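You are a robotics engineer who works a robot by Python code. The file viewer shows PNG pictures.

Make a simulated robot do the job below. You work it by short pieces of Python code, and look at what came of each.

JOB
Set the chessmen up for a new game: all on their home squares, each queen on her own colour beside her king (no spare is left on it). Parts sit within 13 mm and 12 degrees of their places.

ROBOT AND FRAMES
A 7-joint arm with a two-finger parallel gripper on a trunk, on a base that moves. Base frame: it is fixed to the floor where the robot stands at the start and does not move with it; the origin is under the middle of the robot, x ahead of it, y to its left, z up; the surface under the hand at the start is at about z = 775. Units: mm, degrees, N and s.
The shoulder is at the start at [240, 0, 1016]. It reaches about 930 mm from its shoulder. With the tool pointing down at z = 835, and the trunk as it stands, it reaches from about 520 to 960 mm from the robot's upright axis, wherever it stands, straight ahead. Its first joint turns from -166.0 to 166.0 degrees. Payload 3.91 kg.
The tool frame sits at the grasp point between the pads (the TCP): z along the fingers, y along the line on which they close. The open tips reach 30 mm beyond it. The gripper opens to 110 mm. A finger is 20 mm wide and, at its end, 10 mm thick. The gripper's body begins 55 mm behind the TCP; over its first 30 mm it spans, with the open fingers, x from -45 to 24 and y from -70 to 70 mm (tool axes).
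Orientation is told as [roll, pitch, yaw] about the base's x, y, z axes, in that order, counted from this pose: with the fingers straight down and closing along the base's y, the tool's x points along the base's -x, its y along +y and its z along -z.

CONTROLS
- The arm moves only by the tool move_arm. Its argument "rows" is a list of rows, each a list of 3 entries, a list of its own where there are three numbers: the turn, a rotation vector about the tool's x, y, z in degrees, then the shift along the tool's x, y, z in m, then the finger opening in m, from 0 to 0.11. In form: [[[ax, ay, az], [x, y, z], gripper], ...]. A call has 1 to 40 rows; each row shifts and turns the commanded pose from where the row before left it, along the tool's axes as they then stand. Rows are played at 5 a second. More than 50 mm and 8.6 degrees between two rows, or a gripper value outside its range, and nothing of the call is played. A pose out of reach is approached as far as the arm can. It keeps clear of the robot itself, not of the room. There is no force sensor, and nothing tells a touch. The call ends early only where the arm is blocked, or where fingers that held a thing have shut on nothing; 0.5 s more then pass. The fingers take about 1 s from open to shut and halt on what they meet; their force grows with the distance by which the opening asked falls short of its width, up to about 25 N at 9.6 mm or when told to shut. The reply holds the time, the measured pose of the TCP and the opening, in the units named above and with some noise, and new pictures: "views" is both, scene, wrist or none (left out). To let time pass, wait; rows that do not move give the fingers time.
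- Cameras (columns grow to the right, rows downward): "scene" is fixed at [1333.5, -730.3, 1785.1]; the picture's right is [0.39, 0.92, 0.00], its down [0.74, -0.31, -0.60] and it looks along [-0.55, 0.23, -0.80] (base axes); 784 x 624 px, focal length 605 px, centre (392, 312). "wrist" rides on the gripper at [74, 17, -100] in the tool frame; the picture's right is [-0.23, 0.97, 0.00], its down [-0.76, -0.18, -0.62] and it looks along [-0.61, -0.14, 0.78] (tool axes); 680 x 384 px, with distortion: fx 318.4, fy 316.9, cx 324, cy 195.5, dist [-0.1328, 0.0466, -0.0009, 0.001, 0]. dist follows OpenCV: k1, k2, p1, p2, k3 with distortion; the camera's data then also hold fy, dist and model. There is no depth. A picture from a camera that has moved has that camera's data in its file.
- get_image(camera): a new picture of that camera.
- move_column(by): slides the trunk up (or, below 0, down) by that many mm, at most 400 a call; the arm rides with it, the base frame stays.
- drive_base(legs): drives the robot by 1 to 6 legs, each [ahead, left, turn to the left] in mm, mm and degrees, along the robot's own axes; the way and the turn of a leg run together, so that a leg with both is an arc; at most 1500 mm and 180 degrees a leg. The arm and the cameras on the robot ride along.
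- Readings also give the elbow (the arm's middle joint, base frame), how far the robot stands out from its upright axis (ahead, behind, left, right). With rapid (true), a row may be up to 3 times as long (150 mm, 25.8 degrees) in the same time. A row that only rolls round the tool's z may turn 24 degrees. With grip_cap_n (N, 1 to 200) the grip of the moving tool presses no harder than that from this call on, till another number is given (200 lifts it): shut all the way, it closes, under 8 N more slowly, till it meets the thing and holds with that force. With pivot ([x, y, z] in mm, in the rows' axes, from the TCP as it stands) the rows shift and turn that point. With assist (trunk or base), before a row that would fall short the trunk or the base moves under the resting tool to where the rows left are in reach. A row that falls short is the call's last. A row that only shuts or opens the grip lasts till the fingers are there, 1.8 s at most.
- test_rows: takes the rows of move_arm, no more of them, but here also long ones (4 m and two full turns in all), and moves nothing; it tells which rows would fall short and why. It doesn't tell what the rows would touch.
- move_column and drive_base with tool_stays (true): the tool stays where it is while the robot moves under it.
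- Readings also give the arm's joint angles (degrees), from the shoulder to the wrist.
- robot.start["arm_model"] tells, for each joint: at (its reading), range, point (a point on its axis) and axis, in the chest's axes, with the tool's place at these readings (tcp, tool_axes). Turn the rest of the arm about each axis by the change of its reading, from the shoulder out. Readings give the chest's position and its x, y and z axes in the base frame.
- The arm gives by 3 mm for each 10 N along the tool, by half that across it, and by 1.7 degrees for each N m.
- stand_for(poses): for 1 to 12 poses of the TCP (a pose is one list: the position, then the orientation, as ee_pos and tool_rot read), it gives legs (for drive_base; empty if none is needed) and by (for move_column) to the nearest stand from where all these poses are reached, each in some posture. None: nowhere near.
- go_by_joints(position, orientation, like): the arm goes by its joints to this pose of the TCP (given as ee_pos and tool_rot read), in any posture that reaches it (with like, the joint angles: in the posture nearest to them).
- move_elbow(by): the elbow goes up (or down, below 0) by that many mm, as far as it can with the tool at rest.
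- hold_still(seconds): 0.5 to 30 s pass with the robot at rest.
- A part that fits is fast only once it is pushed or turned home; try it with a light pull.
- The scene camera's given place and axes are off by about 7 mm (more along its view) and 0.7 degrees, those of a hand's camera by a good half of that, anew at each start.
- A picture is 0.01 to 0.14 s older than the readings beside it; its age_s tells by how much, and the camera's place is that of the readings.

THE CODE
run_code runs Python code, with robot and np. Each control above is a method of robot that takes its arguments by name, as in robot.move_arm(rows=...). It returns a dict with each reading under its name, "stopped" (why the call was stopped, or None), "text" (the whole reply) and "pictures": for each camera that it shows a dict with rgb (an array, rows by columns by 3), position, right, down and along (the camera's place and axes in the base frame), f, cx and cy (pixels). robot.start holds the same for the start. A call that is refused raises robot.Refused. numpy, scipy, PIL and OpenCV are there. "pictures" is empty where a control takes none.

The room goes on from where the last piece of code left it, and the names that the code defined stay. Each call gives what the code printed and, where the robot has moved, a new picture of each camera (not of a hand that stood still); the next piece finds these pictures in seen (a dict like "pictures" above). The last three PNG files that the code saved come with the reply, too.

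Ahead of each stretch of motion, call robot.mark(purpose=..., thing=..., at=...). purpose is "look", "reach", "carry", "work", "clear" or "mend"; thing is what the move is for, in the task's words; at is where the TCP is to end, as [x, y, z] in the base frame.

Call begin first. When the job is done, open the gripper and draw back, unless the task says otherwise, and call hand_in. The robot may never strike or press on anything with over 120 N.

Request:
begin()

```text
The code runs in /workdir/runs/start0.
time: 0.0
ee_pos: [633.5, -209.1, 1043.5]
tool_rot: [0.1, 0.0, 0.0]
finger_gap: 109.8
joint angles: [-29.9, 114.0, 72.9, 103.4, 62.3, 99.6, 100.5]
elbow: [537.9, 133.8, 1173.5]
trunk travel left (down, up): [-531.0, 151.0]
robot x, y, heading: [0.1, 3.3, 0.1]
stands out: [678.0, 340.0, 340.0, 340.0]
chest position: [139.9, 0.5, 1016.2]
chest axes: [[1.0, 0.0, 0.0], [0.0, 1.0, 0.0], [0.0, 0.0, 1.0]]
at 0 s; pictures: scene, wrist
```

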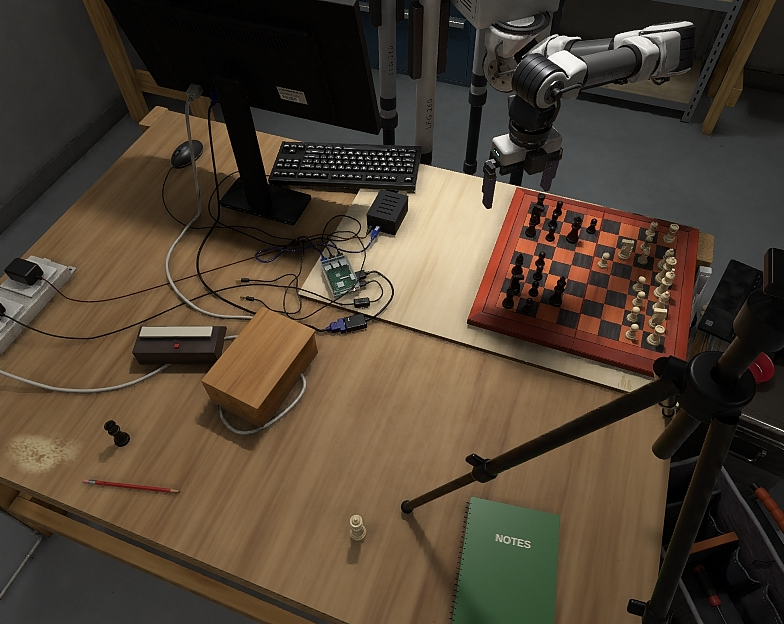

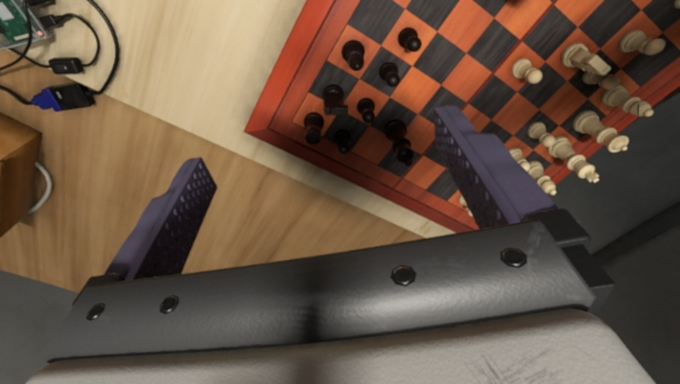

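```python
from PIL import Image
import cv2
print(robot.start.keys())
print(robot.start['text'])
print(robot.start['arm_model'])
for k,p in robot.start['pictures'].items():
    print(k,{a:b for a,b in p.items() if a!='rgb'})
S0=robot.start['pictures']['scene'];W0=robot.start['pictures']['wrist']
def crop(p,box,sc,name):
    im=Image.fromarray(np.array(p['rgb'] if isinstance(p,dict) else p).astype(np.uint8)).crop(box)
    im=im.resize((int(im.width*sc),int(im.height*sc)),Image.BICUBIC); im.save(name)
crop(S0,(460,170,720,390),5,'a.png')
crop(W0,(240,0,680,240),3,'b.png')
```

```text
dict_keys(['stopped', 'text', 'time', 'ee_pos', 'tool_rot', 'finger_gap', 'joint angles', 'elbow', 'trunk travel left (down, up)', 'robot x, y, heading', 'stands out', 'chest position', 'chest axes', 'pictures', 'arm_model'])
time: 0.0
ee_pos: [633.5, -209.1, 1043.5]
tool_rot: [0.1, 0.0, 0.0]
finger_gap: 109.8
joint angles: [-29.9, 114.0, 72.9, 103.4, 62.3, 99.6, 100.5]
elbow: [537.9, 133.8, 1173.5]
trunk travel left (down, up): [-531.0, 151.0]
robot x, y, heading: [0.1, 3.3, 0.1]
stands out: [678.0, 340.0, 340.0, 340.0]
chest position: [139.9, 0.5, 1016.2]
chest axes: [[1.0, 0.0, 0.0], [0.0, 1.0, 0.0], [0.0, 0.0, 1.0]]
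{'at': [-29.89, 114.03, 72.94, 103.35, 62.33, 99.57, 100.5], 'range': [[-164.0, 164.0], [-66.0, 124.0], [-147.0, 147.0], [2.0, 147.0], [-164.0, 164.0], [-115.0, 115.0], [-172.0, 172.0]], 'point': [[100.0, 0.0, 100.0], [100.0, 0.0, 0.0], [185.5, 49.2, 44.0], [398.2, 132.5, 156.0], [449.2, 29.2, 191.4], [493.2, -208.1, 232.2], [493.2, -208.2, 162.2]], 'axis': [[0.0, 0.0, -1.0], [0.4983, -0.867, 0.0], [0.7919, 0.4551, 0.4072], [0.4837, -0.0604, -0.8732], [0.1798, -0.9695, 0.1667], [0.9832, 0.1824, 0.0001], [0.0002, -0.0003, -1.0]], 'slides': [False, False, False, False, False, False, False], 'tcp': [493.2, -208.2, 27.2], 'tool_axes': [[-1.0, -0.0001, -0.0002], [-0.0001, 1.0, -0.0003], [0.0002, -0.0003, -1.0]]}
scene {'position': array([1333.5, -730.3, 1785.1]), 'right': array([0.3871, 0.922 , 0.    ]), 'down': array([ 0.7364, -0.3091, -0.6018]), 'along': array([-0.5549,  0.2329, -0.7987]), 'f': 605.4, 'cx': 392.0, 'cy': 312.0, 'age_s': 0.059}
wrist {'position': array([ 560.1, -191. , 1143.3]), 'right': array([2.281e-01, 9.737e-01, 1.000e-04]), 'down': array([ 0.7604, -0.1782,  0.6246]), 'along': array([ 0.6082, -0.1424, -0.781 ]), 'f': 318.4, 'cx': 324.0, 'cy': 195.5, 'fy': 316.9, 'dist': array([-0.1328,  0.0466, -0.0009,  0.001 ,  0.    ]), 'model': 'radial', 'age_s': 0.04}
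at 0 s; pictures: a.png, b.png
```

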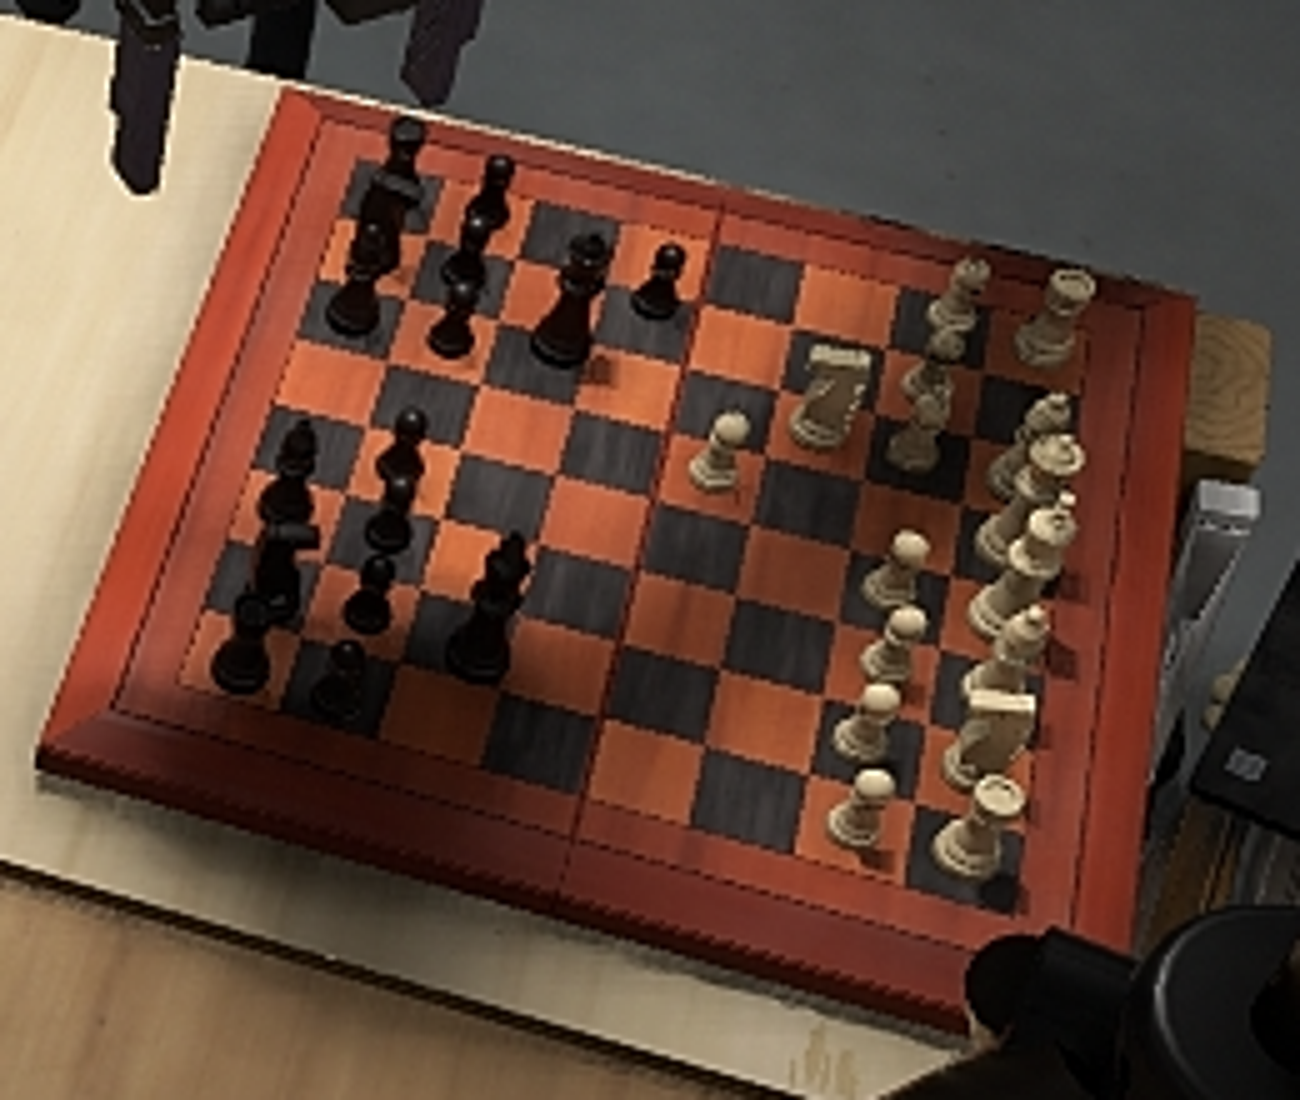

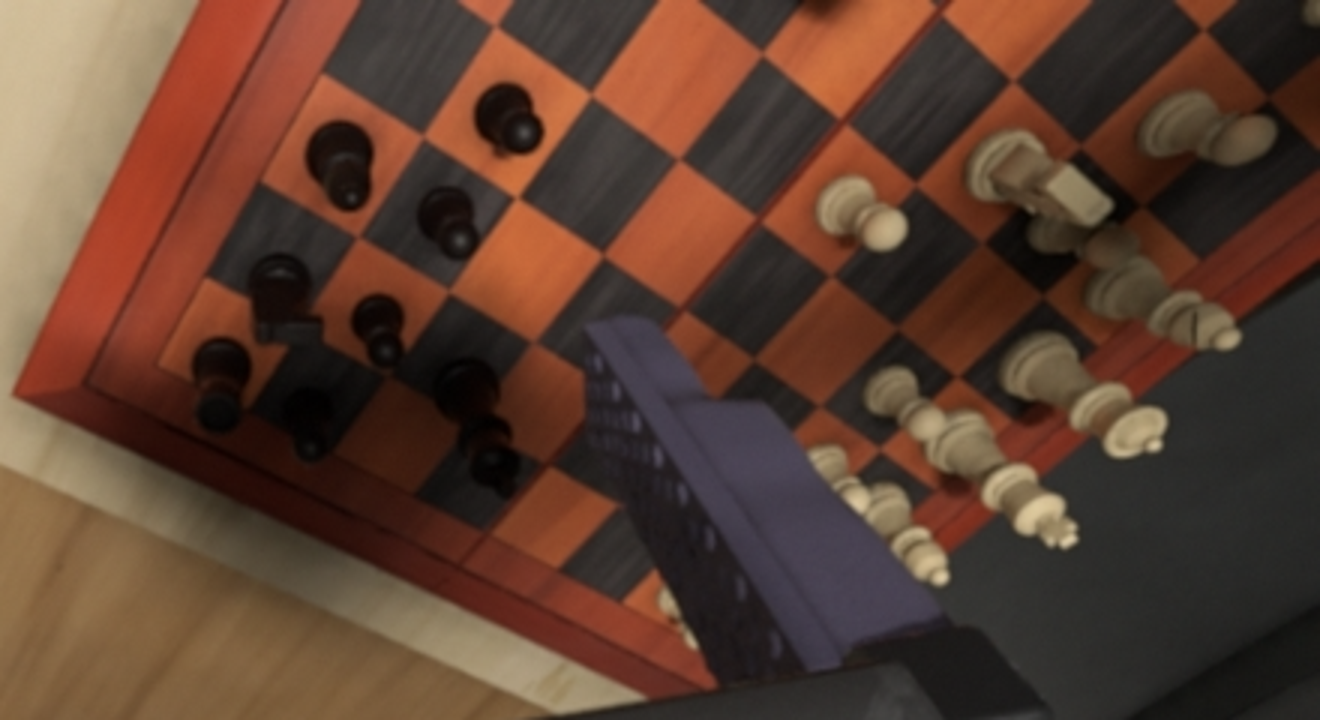

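```python
def avg(cam,n=8):
    ps=[robot.get_image(camera=cam)['pictures'][cam] for i in range(n)]
    p=dict(ps[-1]); p['rgb']=np.mean([q['rgb'].astype(float) for q in ps],0)
    for k in ['position','right','down','along']: p[k]=np.mean([q[k] for q in ps],0)
    return p
S0=avg('scene');W0=avg('wrist')
def gam(p,g=0.6): return (255*(np.clip(p['rgb'],0,255)/255.)**g)
crop(gam(S0),(490,185,610,325),9,'a.png')
crop(gam(S0,.8),(590,210,700,360),9,'b.png')
a=Image.fromarray(gam(S0).astype(np.uint8))
im=Image.new('RGB',(1200,600)); im.paste(a.crop((92,408,142,458)).resize((600,600),Image.BICUBIC),(0,0)); im.paste(a.crop((332,502,382,552)).resize((600,600),Image.BICUBIC),(600,0)); im.save('c.png')
print(robot.get_image(camera='wrist')['text'])
```

```text
taken
at 0 s; pictures: a.png, b.png, c.png
```

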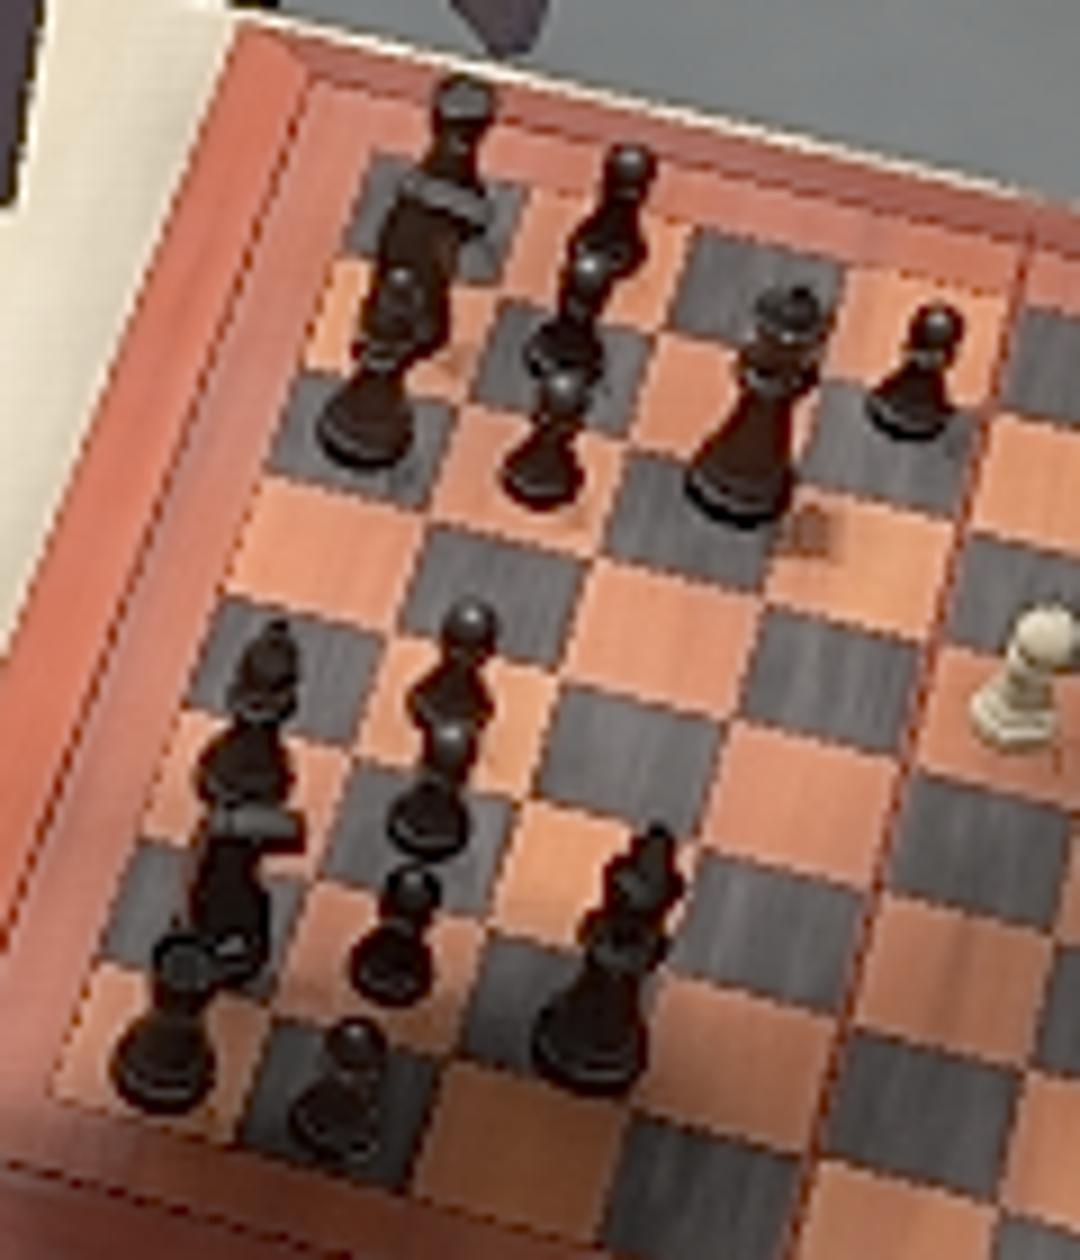

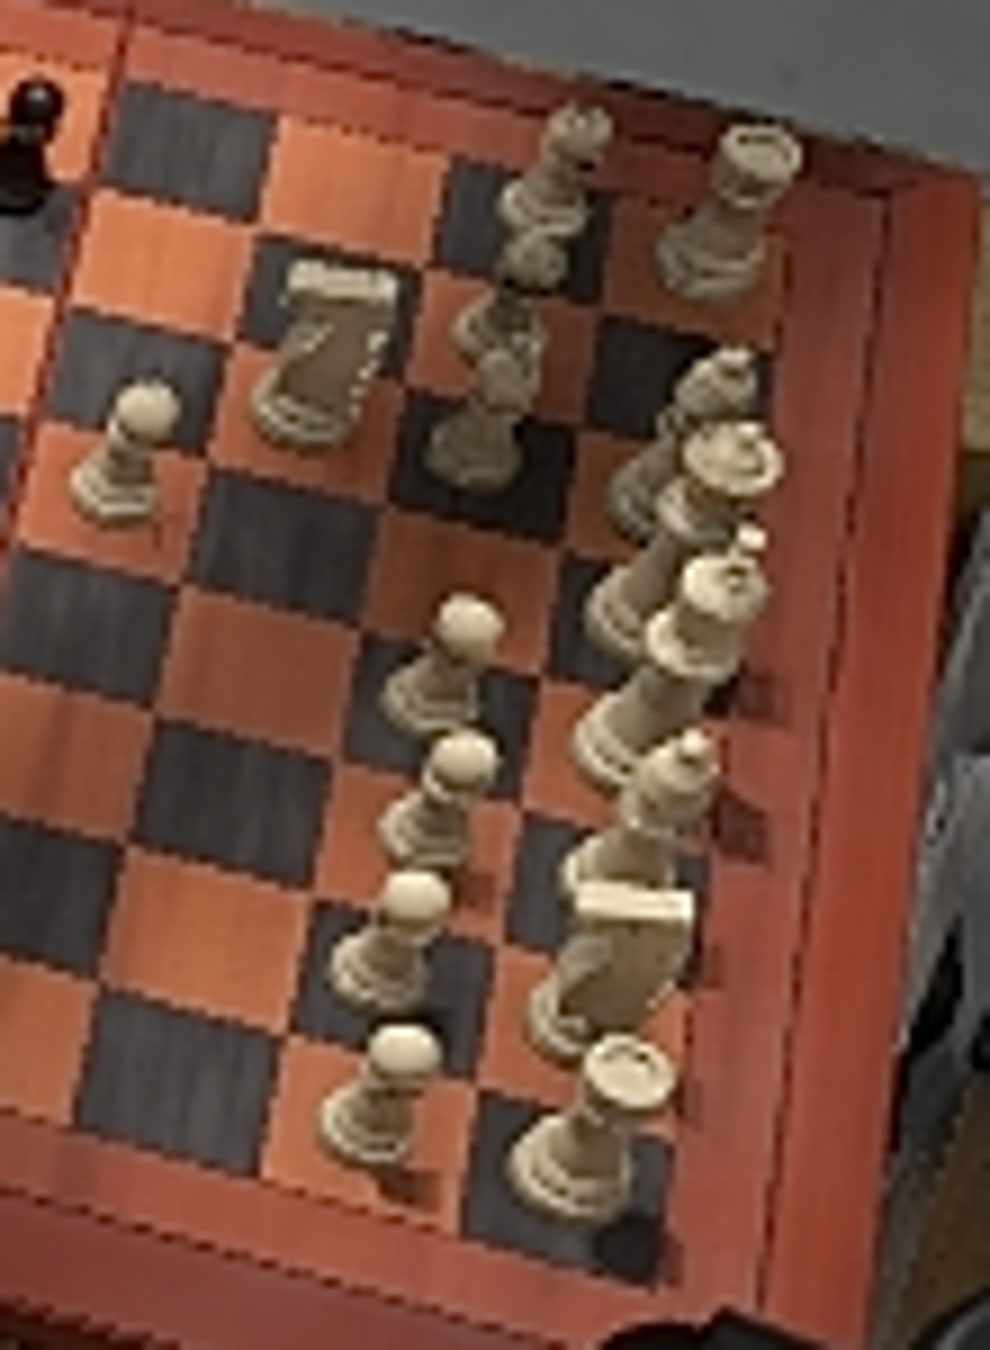

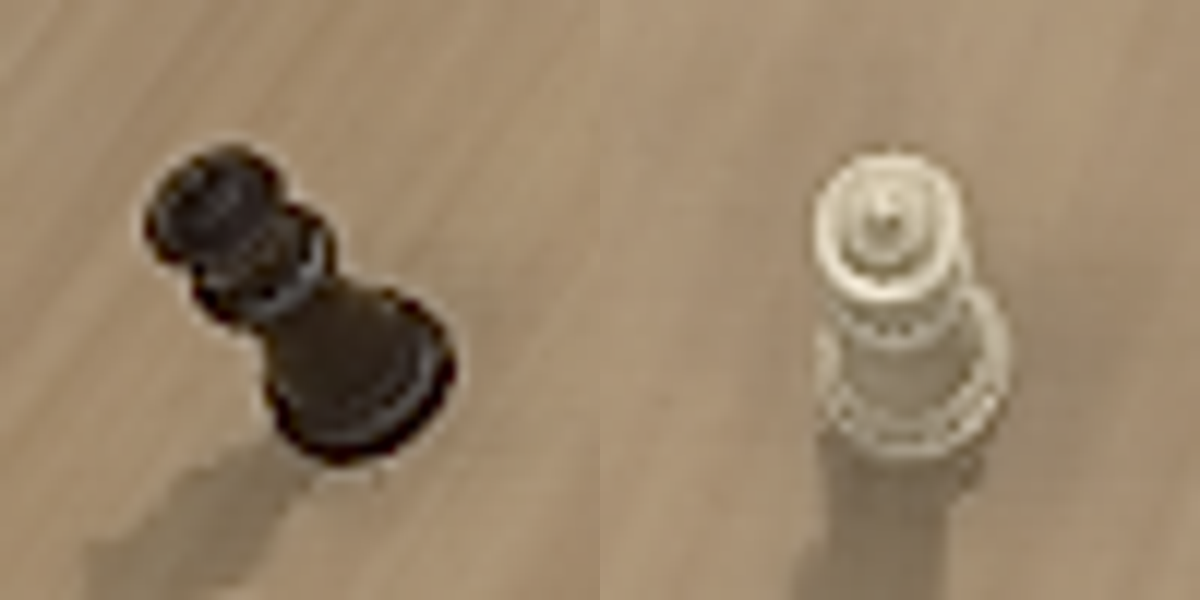

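```python
from scipy.spatial.transform import Rotation as Rot
from scipy.optimize import least_squares
def camR(p): 
    R=np.array([p['right'],p['down'],p['along']]).T
    u,s,v=np.linalg.svd(R); return u@v
def KD(p):
    return np.array([[p['f'],0,p['cx']],[0,p.get('fy',p['f']),p['cy']],[0,0,1.]]), np.array(p.get('dist',np.zeros(5)),float)
def proj(p,X):
    X=np.atleast_2d(np.array(X,float)); K,D=KD(p)
    Xc=(X-p['position'])@camR(p)
    return cv2.projectPoints(Xc,np.zeros(3),np.zeros(3),K,D)[0].reshape(-1,2)
def ray(p,uv):
    K,D=KD(p); uv=np.atleast_2d(np.array(uv,float))
    n=cv2.undistortPointsIter(uv.reshape(-1,1,2),K,D,None,None,(3,100,1e-9)).reshape(-1,2) if hasattr(cv2,'undistortPointsIter') else cv2.undistortPoints(uv.reshape(-1,1,2),K,D).reshape(-1,2)
    d=np.c_[n,np.ones(len(n))]@camR(p).T
    return d/np.linalg.norm(d,axis=1)[:,None]
def hit(p,uv,z):
    d=ray(p,uv); t=(z-p['position'][2])/d[:,2]; return p['position']+d*t[:,None]
def tri(obs):
    A=np.zeros((3,3));b=np.zeros(3)
    for p,uv in obs:
        d=ray(p,uv)[0];M=np.eye(3)-np.outer(d,d);A+=M;b+=M@p['position']
    X=np.linalg.solve(A,b)
    return X,[np.round(proj(p,X)[0]-uv,1) for p,uv in obs]
np.set_printoptions(precision=2,suppress=True,linewidth=160)
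# grid coords: (file 0..8, rank 0..8)
sc={(0,8):(180,685),(8,8):(357,160),(0,0):(1015,915),(8,0):(1092,310),(4,4):(652,505)}
g=np.array(list(sc.keys()),float);u=np.array(list(sc.values()))/5+[460,170]-.5
Hs=cv2.findHomography(g,u)[0]
wc={(0,8):(160,362),(3,7):(424,134),(4,6):(591,93),(3,6):(517,198),(5,3):(917,185),(6,3):(1013,80),(4,3):(835,277)}
for k,v in wc.items():
    us=cv2.perspectiveTransform(np.array([[k]],float),Hs)[0,0]
    print(k,tri([(S0,us),(W0,np.array(v)/3+[240,0]-.5)]))
print(hit(S0,u,800))
```

```text
(0, 8) (array([ 715.13, -253.19,  801.63]), [array([-5.9, -0.6]), array([9.6, 3.5])])
(3, 7) (array([ 652.89, -140.69,  801.69]), [array([-6. ,  0.4]), array([11.6,  4. ])])
(4, 6) (array([650.51, -82.31, 800.59]), [array([-5.9,  1.3]), array([12.3,  3.3])])
(3, 6) (array([ 681.21, -110.86,  801.4 ]), [array([-5.9,  1.1]), array([11.2,  3.4])])
(5, 3) (array([704.52,  39.83, 798.39]), [array([-5.5,  3.1]), array([12.8,  1.6])])
(6, 3) (array([673.41,  69.45, 797.09]), [array([-5.4,  3.4]), array([15.3,  0.4])])
(4, 3) (array([735.17,  11.2 , 799.05]), [array([-5.3,  2.7]), array([10.9,  2.1])])
[[ 718.24 -241.75  800.  ]
 [ 474.73  -13.94  800.  ]
 [ 942.86    2.7   800.  ]
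 [ 689.22  242.23  800.  ]
 [ 710.72   -7.76  800.  ]]
at 0 s; pictures: none, as the robot has not moved
```

```python
def B2W(b,g,h=0):
    # b: cx,cy,z,yaw(deg, direction of files a->h),square
    g=np.atleast_2d(np.array(g,float)); a=np.radians(b[3])
    ef=np.array([np.cos(a),np.sin(a),0]); er=np.array([-np.sin(a),np.cos(a),0])
    X=np.array([b[0],b[1],b[2]])+((g[:,0:1]-4)*ef+(g[:,1:2]-4)*er)*b[4]
    X[:,2]+=h
    return X
def W2B(b,X):
    X=np.atleast_2d(X);a=np.radians(b[3]);d=X[:,:2]-b[:2]
    return np.c_[d@[np.cos(a),np.sin(a)],d@[-np.sin(a),np.cos(a)]]/b[4]+4
def fitb(p,g,u,z=800):
    r=least_squares(lambda x:(proj(p,B2W([x[0],x[1],z,x[2],x[3]],g))-u).ravel(),[710,-8,137,42])
    return np.array([r.x[0],r.x[1],z,r.x[2],r.x[3]]),np.abs(r.fun).max()
bs,e=fitb(S0,g,u);print(bs,e)
gw=np.array(list(wc.keys()),float);uw=np.array(list(wc.values()))/3+[240,0]-.5
bw,e=fitb(W0,gw,uw);print(bw,e)
from scipy.ndimage import map_coordinates,gaussian_filter
def corners(p,b,rad=0.2,srch=0.14,thr=0.88):
    im=p['rgb'].astype(float); ch=im[...,0]
    out=[]
    t=np.linspace(-rad,rad,14); A,Bb=np.meshgrid(t,t); A=A.ravel();Bb=Bb.ravel()
    for i in range(1,8):
        for j in range(1,8):
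            X=B2W(b,np.c_[i+A,j+Bb])
            Xc=(X-p['position'])@camR(p)
            if Xc[:,2].min()<20 or (np.abs(Xc[:,:2]/Xc[:,2:])>1.4).any(): continue
            uv=proj(p,X); c=proj(p,B2W(b,[i,j]))[0]
            if uv.min()<1 or uv[:,0].max()>im.shape[1]-2 or uv[:,1].max()>im.shape[0]-2: continue
            px=np.linalg.norm(uv-c,axis=1).max()/(rad*1.41)
            w=1.0/px
            T=np.tanh(A/w)*np.tanh(Bb/w)*(1 if (i+j)%2 else -1); T=(T-T.mean());T/=np.linalg.norm(T)
            def sco(d):
                v=map_coordinates(ch,[uv[:,1]+d[1],uv[:,0]+d[0]],order=1,mode='nearest');v=v-v.mean()
                return v@T/(np.linalg.norm(v)+1e-9)
            s=srch*px; best=np.zeros(2)
            for it in range(3):
                cand=[best+[dx,dy] for dx in np.linspace(-s,s,9) for dy in np.linspace(-s,s,9)]
                v=[sco(d) for d in cand]; best=cand[int(np.argmax(v))]; s/=4
            if max(v)>thr: out.append([i,j,*(c+best),max(v)])
    return np.array(out)
Cs=corners(S0,bs);Cw=corners(W0,bw);print(len(Cs),len(Cw))
def pnp(p,C,b):
    def mk(x):
        q=dict(p);R=Rot.from_rotvec(np.radians(x[:3])).as_matrix()@camR(p)
        q['right'],q['down'],q['along']=R.T;q['position']=p['position']+x[3:];return q
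    r=least_squares(lambda x:np.r_[(proj(mk(x),B2W(b,C[:,:2]))-C[:,2:4]).ravel()/.3,x[:3]/1,x[3:]/10],np.zeros(6),loss='soft_l1')
    return mk(r.x),r.x,np.sqrt(np.mean(r.fun[:-6]**2))*.3
print(fitb(S0,Cs[:,:2],Cs[:,2:4]),fitb(W0,Cw[:,:2],Cw[:,2:4]))
print(pnp(S0,Cs,bw)[1:],pnp(W0,Cw,bw)[1:])
def show(p,C,box,sc,name,g=.7):
    im=Image.fromarray(gam(p,g).astype(np.uint8)).crop(box); im=np.array(im.resize((im.width*sc,im.height*sc),Image.BICUBIC))
    for c in C: cv2.circle(im,tuple(np.round((np.array(c)+.5-box[:2])*sc).astype(int).tolist()),3,(0,255,0),-1)
    Image.fromarray(im).save(name)
show(S0,Cs[:,2:4],(460,170,720,390),5,'a.png');show(W0,Cw[:,2:4],(240,0,680,240),3,'b.png')
crop(gam(S0),(380,220,784,624),3,'c.png')
```

```text
[707.09  -4.29 800.   137.38  41.88] 3.5689101662798635
[700.85 -34.   800.   137.1   40.77] 1.0254987337604007
42 24
(array([708.45,  -5.67, 800.  , 136.85,  41.6 ]), np.float64(0.6757561192954427)) (array([701.3 , -34.18, 800.  , 137.19,  40.88]), np.float64(0.8703829670236587))
(array([ -0.86,   0.16,   0.45, -10.08,   3.57,  -8.1 ]), np.float64(0.10565019246929712)) (array([-0.38, -0.12, -0.16, -1.46,  3.09,  0.43]), np.float64(0.1972962145449177))
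at 0 s; pictures: a.png, b.png, c.png
```

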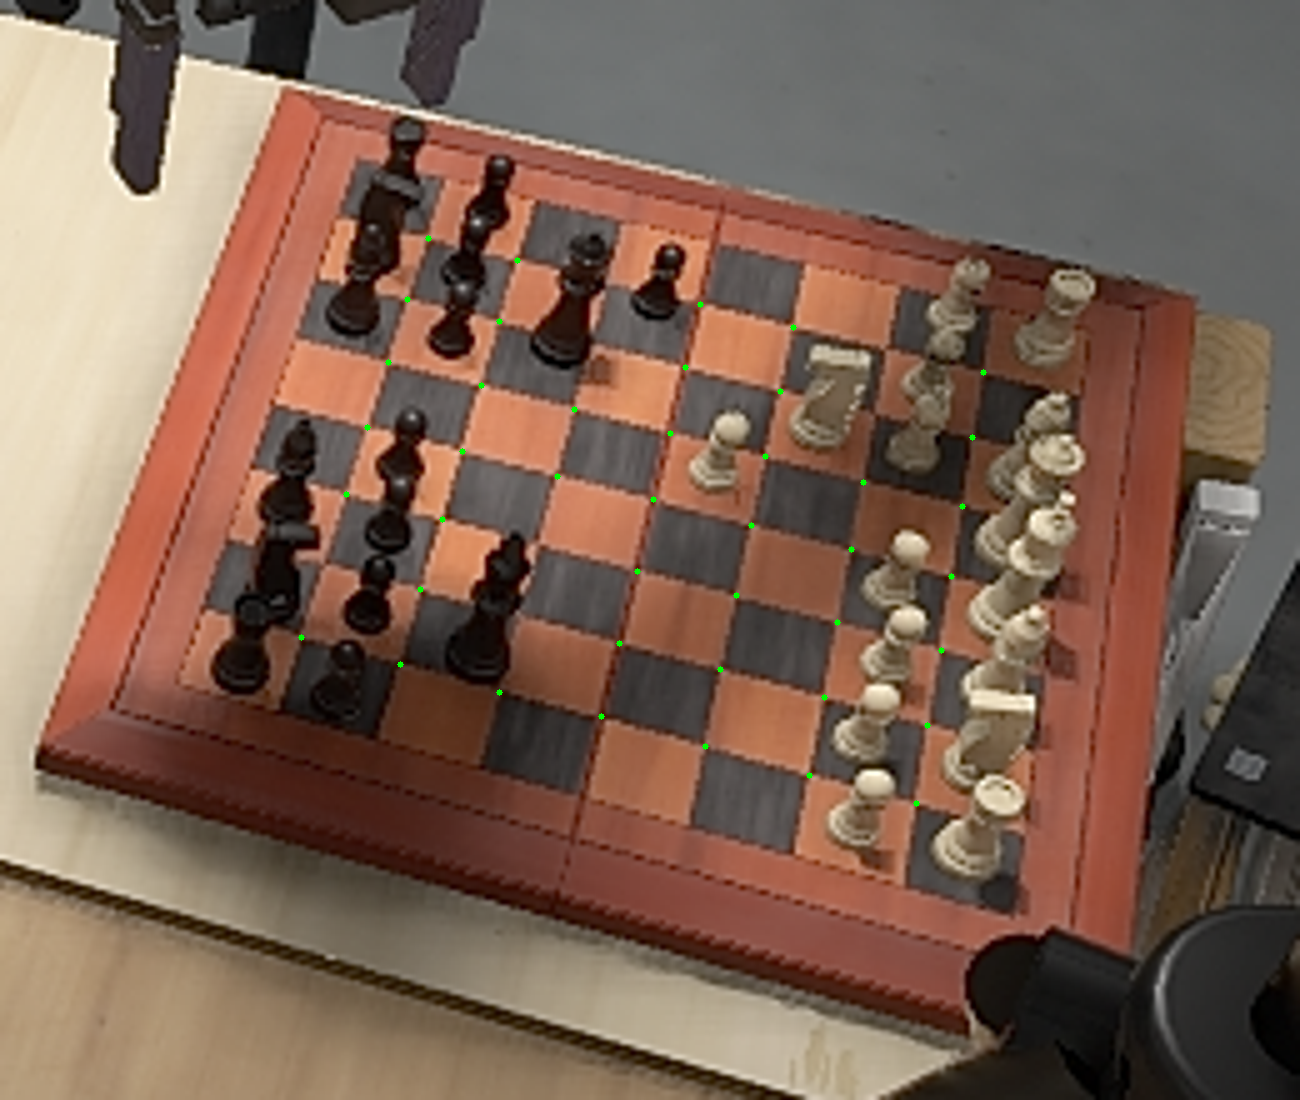

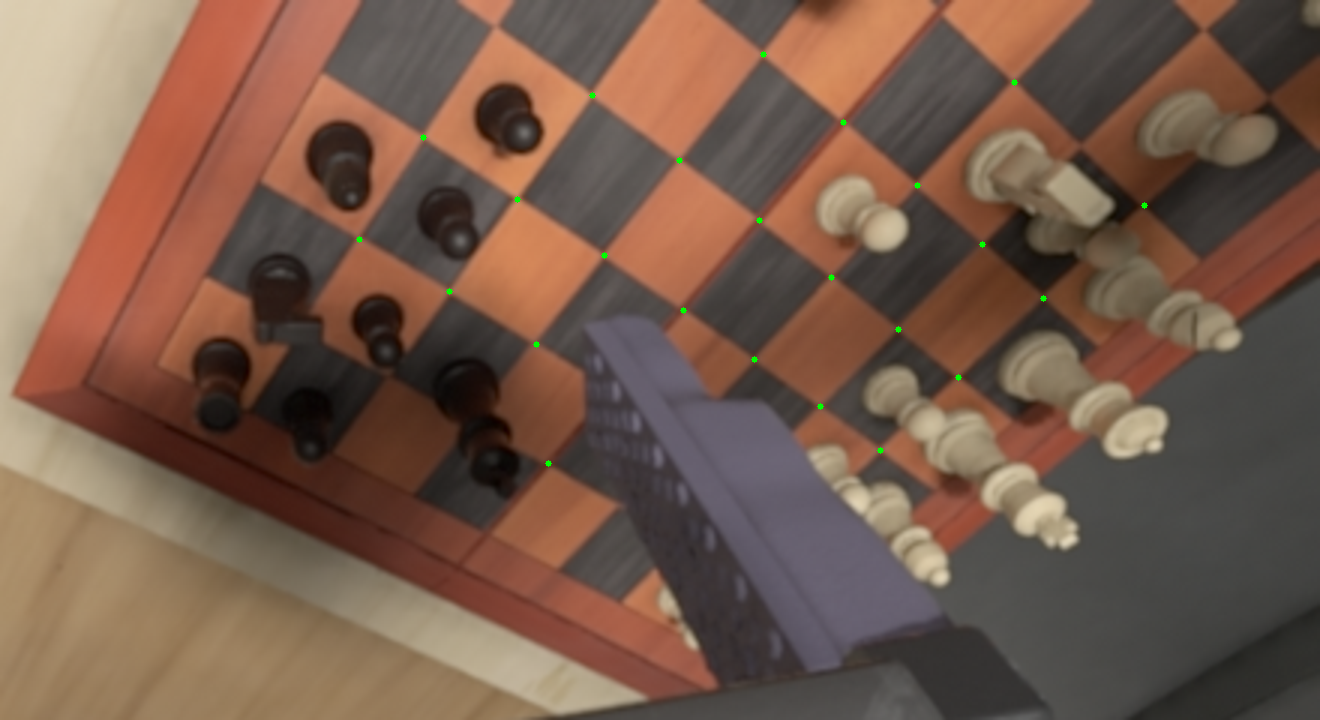

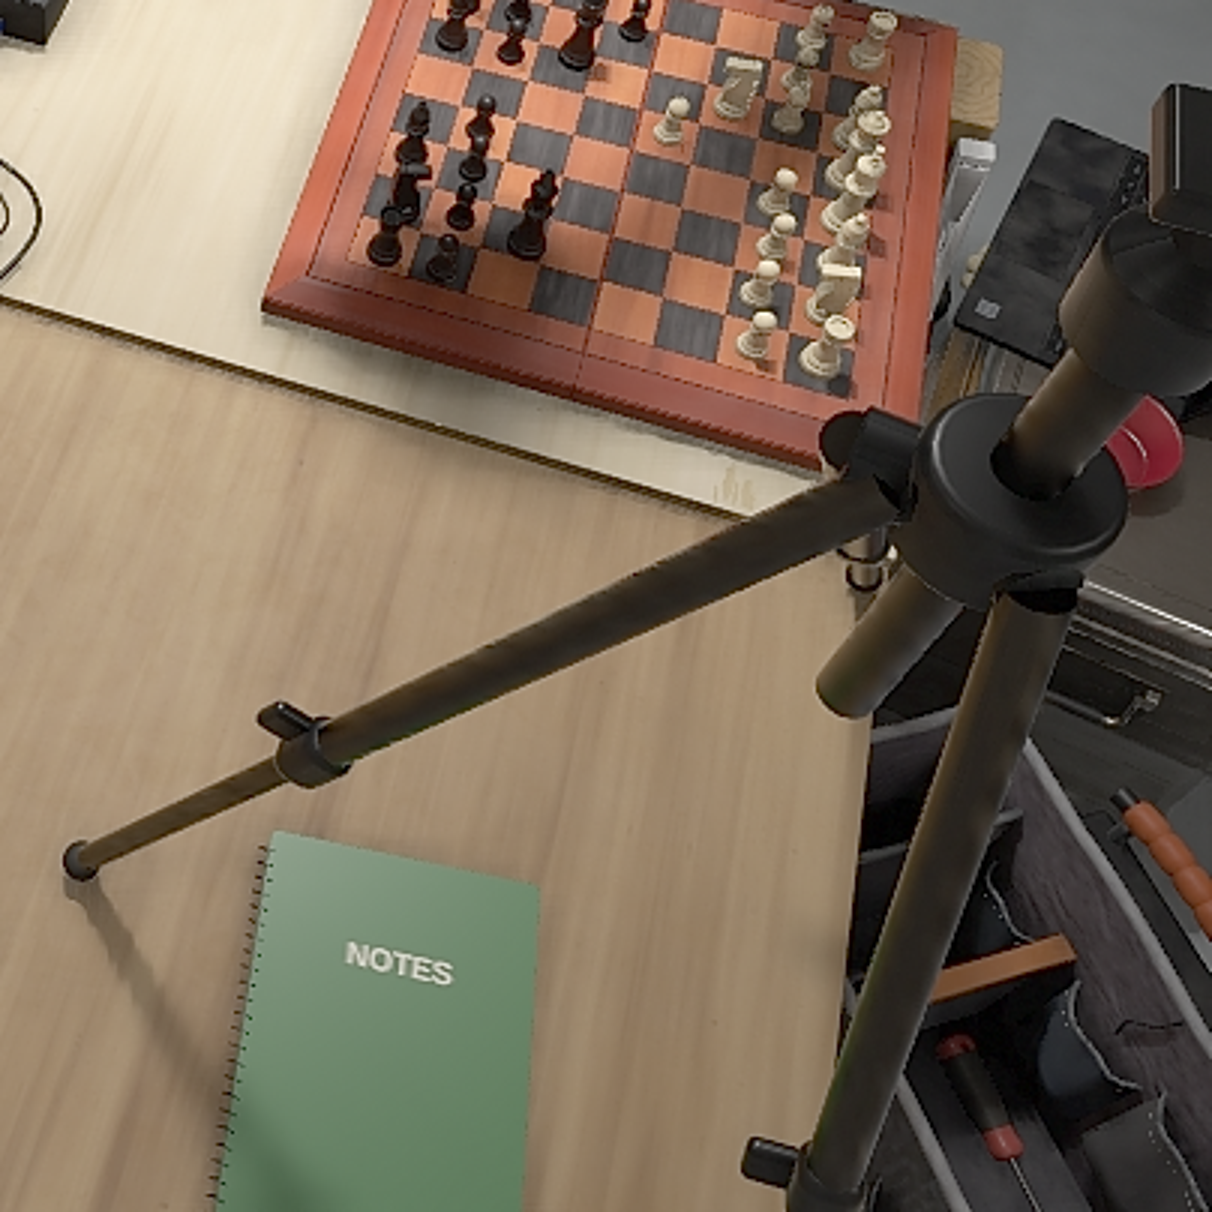

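```python
bw=fitb(W0,Cw[:,:2],Cw[:,2:4])[0]
Sp=pnp(S0,Cs,bw)[0];Wp=pnp(W0,Cw,bw)[0]
print('tripod feet',hit(Sp,[(407,508),(668,412)],765))
crop(gam(W0,.8),(500,20,680,200),7,'a.png')
crop(gam(W0,.5),(290,15,440,175),7,'b.png')
def s_(x,y): return np.array([x,y])/9+[590,210]-.5
def s2(x,y): return np.array([x,y])/9+[490,185]-.5
def w_(x,y): return np.array([x,y])/3+[240,0]-.5
for n,a,b_ in [('e4 head',s_(147,408),w_(884,228)),('K top',s_(752,538),w_(1068,537)),('Q top',s_(737,440),w_(1156,443)),('Bf1 top',s_(738,360),w_(1228,337)),('Bc1',s_(693,743),w_(938,576)),('N top',s_(342,280),w_(1080,195)),('bK',s2(660,830),w_(507,490)),('d7',s2(470,622),w_(521,133))]:
    X,e=tri([(Sp,a),(Wp,b_)]);print(n,X,W2B(bw,X),e)
```

```text
tripod feet [[1009.42 -587.19  765.  ]
 [1030.05  -71.43  765.  ]]
e4 head [699.59  -3.98 831.01] [[4.53 3.49]] [array([-0.2,  0.1]), array([0.4, 0.1])]
K top [812.71  59.44 877.08] [[3.56 0.47]] [array([ 0., -0.]), array([-0., -0.])]
Q top [782.13  84.6  868.25] [[4.52 0.53]] [array([ 0.7, -0.6]), array([-2.2, -0.3])]
Bf1 top [754.11 111.1  853.16] [[5.47 0.52]] [array([-0.,  0.]), array([0.1, 0. ])]
Bc1 [842.91  29.86 854.8 ] [[2.52 0.5 ]] [array([-0.2,  0.1]), array([0.4, 0.1])]
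N top [693.84  48.79 846.93] [[5.51 2.64]] [array([ 0., -0.]), array([-0.1, -0. ])]
bK [ 745.96 -147.53  877.47] [[1.31 5.29]] [array([ 0.1, -0. ]), array([-0.1, -0. ])]
d7 [ 644.75 -125.12  831.6 ] [[3.5  6.57]] [array([-0.1,  0. ]), array([0.1, 0. ])]
at 0 s; pictures: a.png, b.png
```

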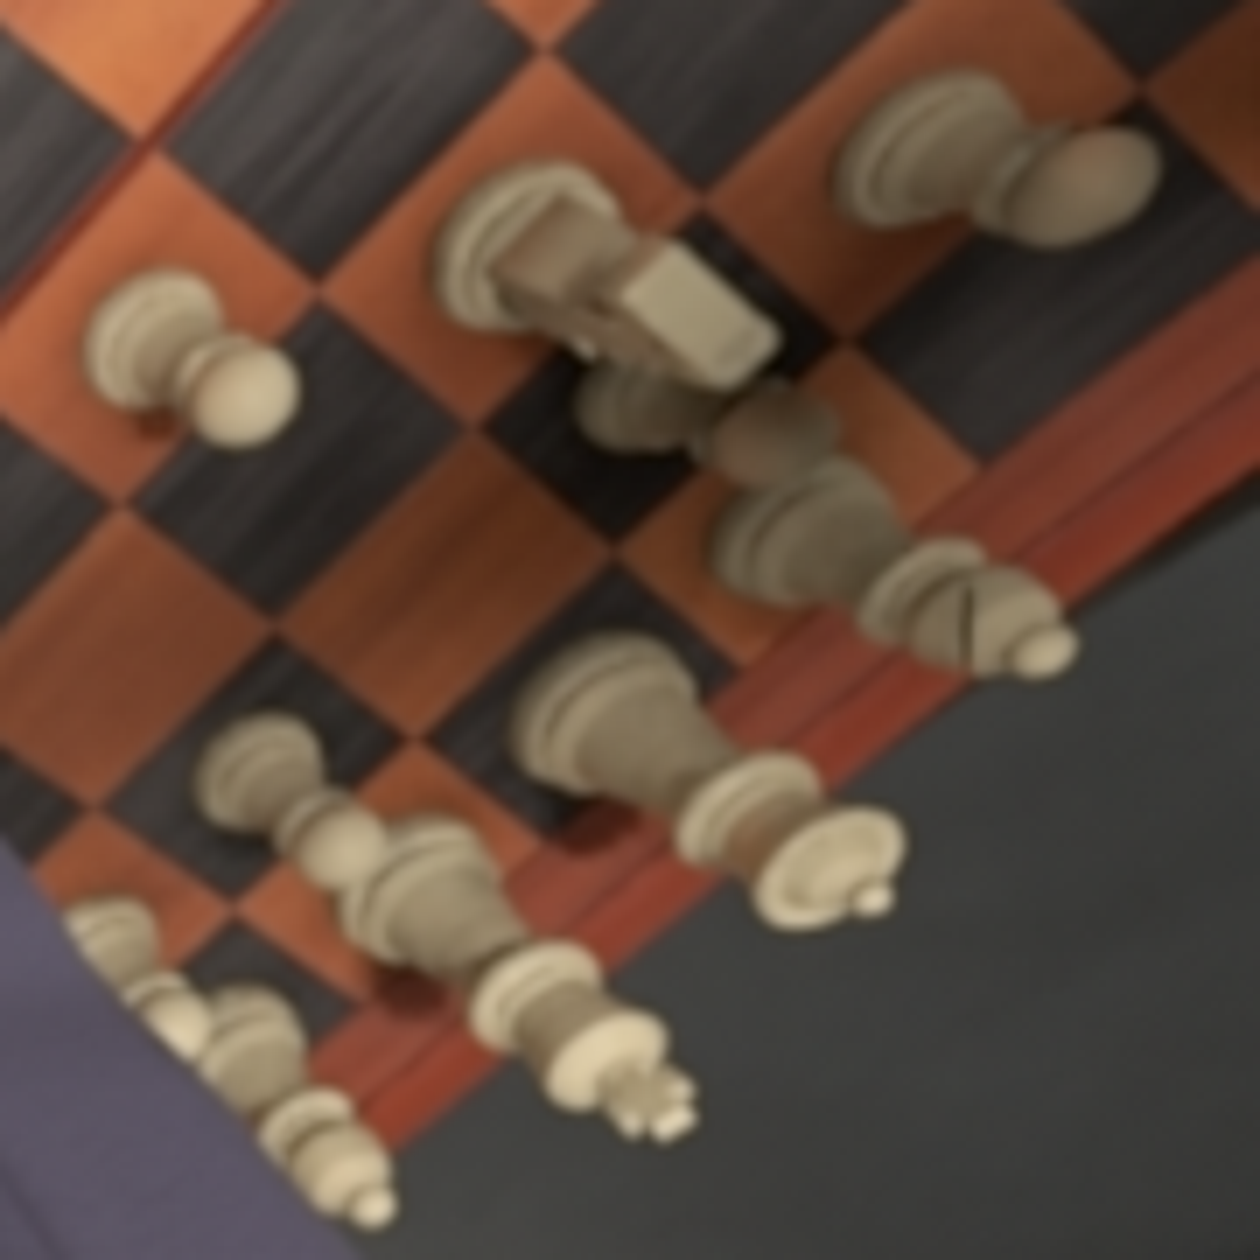

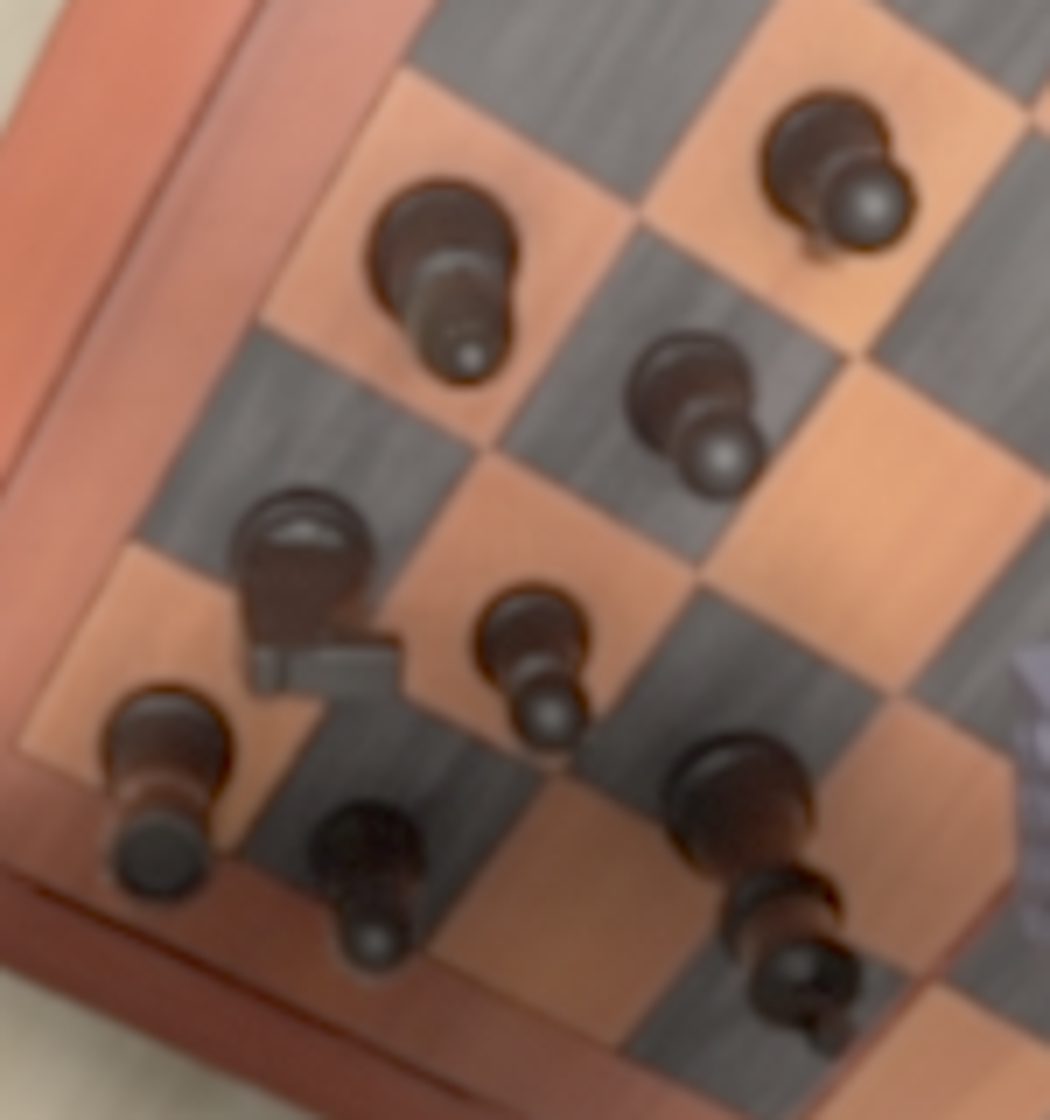

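```python
def wa(x,y): return np.array([x,y])/7+[500,20]-.5
def wb(x,y): return np.array([x,y])/7+[290,15]-.5
def fitring(p,b,pts,gc=None,h=None):
    pts=np.array(pts)
    if gc is not None:
        c=B2W(b,gc)[0]
        r=least_squares(lambda x:np.linalg.norm(hit(p,pts,b[2]+x[0])[:,:2]-c[:2],axis=1)-x[1],[30,10]); return r.x,r.fun
    X=hit(p,pts,b[2]+h)[:,:2]
    r=least_squares(lambda x:np.linalg.norm(X-x[:2],axis=1)-x[2],[*X.mean(0),10]); return W2B(b,r.x[:2])[0],r.x[2],r.fun
print('Q base',fitring(Wp,bw,[wa(*q) for q in [(513,730),(540,675),(590,640),(640,634),(530,772)]],h=2))
print('Q collar',fitring(Wp,bw,[wa(*q) for q in [(677,835),(710,780),(780,754),(820,785),(700,863)]],gc=(4.52,.52)))
print('Q crown',fitring(Wp,bw,[wa(*q) for q in [(755,895),(790,840),(865,808),(905,845),(795,929)]],gc=(4.52,.52)))
print('K collar',fitring(Wp,bw,[wa(*q) for q in [(471,1010),(500,965),(560,943),(600,970),(500,1046)]],gc=(3.56,.47)))
print('K crown',fitring(Wp,bw,[wa(*q) for q in [(545,1075),(575,1030),(630,1010),(667,1040),(580,1110)]],gc=(3.56,.47)))
print('P base',fitring(Wp,bw,[wa(*q) for q in [(86,350),(110,295),(170,269),(215,290),(110,402)]],h=2))
print('N base',fitring(Wp,bw,[wa(*q) for q in [(437,260),(470,195),(540,162),(595,175),(460,320)]],h=2))
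print('N top',W2B(bw,hit(Wp,[wa(*q) for q in [(622,292),(678,238),(780,335),(725,390)]],847))*bw[4])
print('bN base',fitring(Wp,bw,[wb(*q) for q in [(231,560),(252,510),(302,487),(355,507),(375,555)]],h=2))
print('bK base',fitring(Wp,bw,[wb(*q) for q in [(665,805),(690,750),(745,731),(795,755),(814,805)]],h=2))
print('bN top',W2B(bw,hit(Wp,[wb(*q) for q in [(255,650),(395,650),(400,693),(255,693)]],847))*bw[4])
```

```text
Q base (array([4.53, 0.48]), np.float64(13.958179084830467), array([-0.27,  0.1 ,  0.17, -0.15,  0.15]))
Q collar (array([42.46, 10.55]), array([-0.18,  0.4 , -0.02,  0.75, -0.94]))
Q crown (array([61.18, 10.72]), array([-0.15,  0.06,  0.09,  0.1 , -0.1 ]))
K collar (array([41.67, 10.76]), array([ 0.59,  0.3 , -1.03, -0.5 ,  0.64]))
K crown (array([61.26,  9.97]), array([ 0.45,  0.33, -0.85, -0.91,  0.98]))
P base (array([4.52, 3.46]), np.float64(10.767139220609899), array([-0.31,  0.35, -0.17,  0.01,  0.11]))
N base (array([5.53, 2.52]), np.float64(12.400347169935825), array([-0.19,  0.45, -0.44,  0.19, -0.  ]))
N top [[221.46 120.11]
 [229.69 120.05]
 [229.72  95.32]
 [221.34  94.72]]
bN base (array([1.3, 7.4]), np.float64(11.409049058199901), array([ 0.09, -0.16,  0.07,  0.06, -0.06]))
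bK base (array([1.29, 5.29]), np.float64(12.811699456025288), array([-0.33,  0.4 ,  0.15, -0.62,  0.4 ]))
bN top [[ 52.17 310.69]
 [ 62.   293.54]
 [ 56.76 289.45]
 [ 46.45 307.42]]
at 0 s; pictures: none, as the robot has not moved
```

```python
def rect(p,b,h,g0=(-.5,-.5),g1=(8.5,8.5),ppq=130,gm=.6,grid=True):
    f=np.arange(g0[0],g1[0],1/ppq);r=np.arange(g1[1],g0[1],-1/ppq)
    F,R=np.meshgrid(f,r);X=B2W(b,np.c_[F.ravel(),R.ravel()],h)
    Xc=(X-p['position'])@camR(p);K,D=KD(p)
    x=Xc[:,0]/Xc[:,2];y=Xc[:,1]/Xc[:,2];r2=x*x+y*y;k=1+D[0]*r2+D[1]*r2*r2
    u=K[0,0]*(x*k+2*D[2]*x*y+D[3]*(r2+2*x*x))+K[0,2];v=K[1,1]*(y*k+D[2]*(r2+2*y*y)+2*D[3]*x*y)+K[1,2]
    u[Xc[:,2]<=0]=-10
    im=cv2.remap(gam(p,gm).astype(np.float32),u.reshape(F.shape).astype(np.float32),v.reshape(F.shape).astype(np.float32),cv2.INTER_CUBIC)
    im=np.ascontiguousarray(np.clip(im,0,255).astype(np.uint8))
    if grid:
        for i in range(8):
            for j in range(8):
                c=(int((i+.5-g0[0])*ppq),int((g1[1]-j-.5)*ppq));cv2.drawMarker(im,c,(0,255,0),cv2.MARKER_CROSS,12,1)
    return im
Image.fromarray(rect(Sp,bw,2)).save('a.png');Image.fromarray(rect(Sp,bw,47)).save('b.png')
crop(gam(S0),(440,0,720,220),4.5,'c.png')
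```

```text
at 0 s; pictures: a.png, b.png, c.png
```

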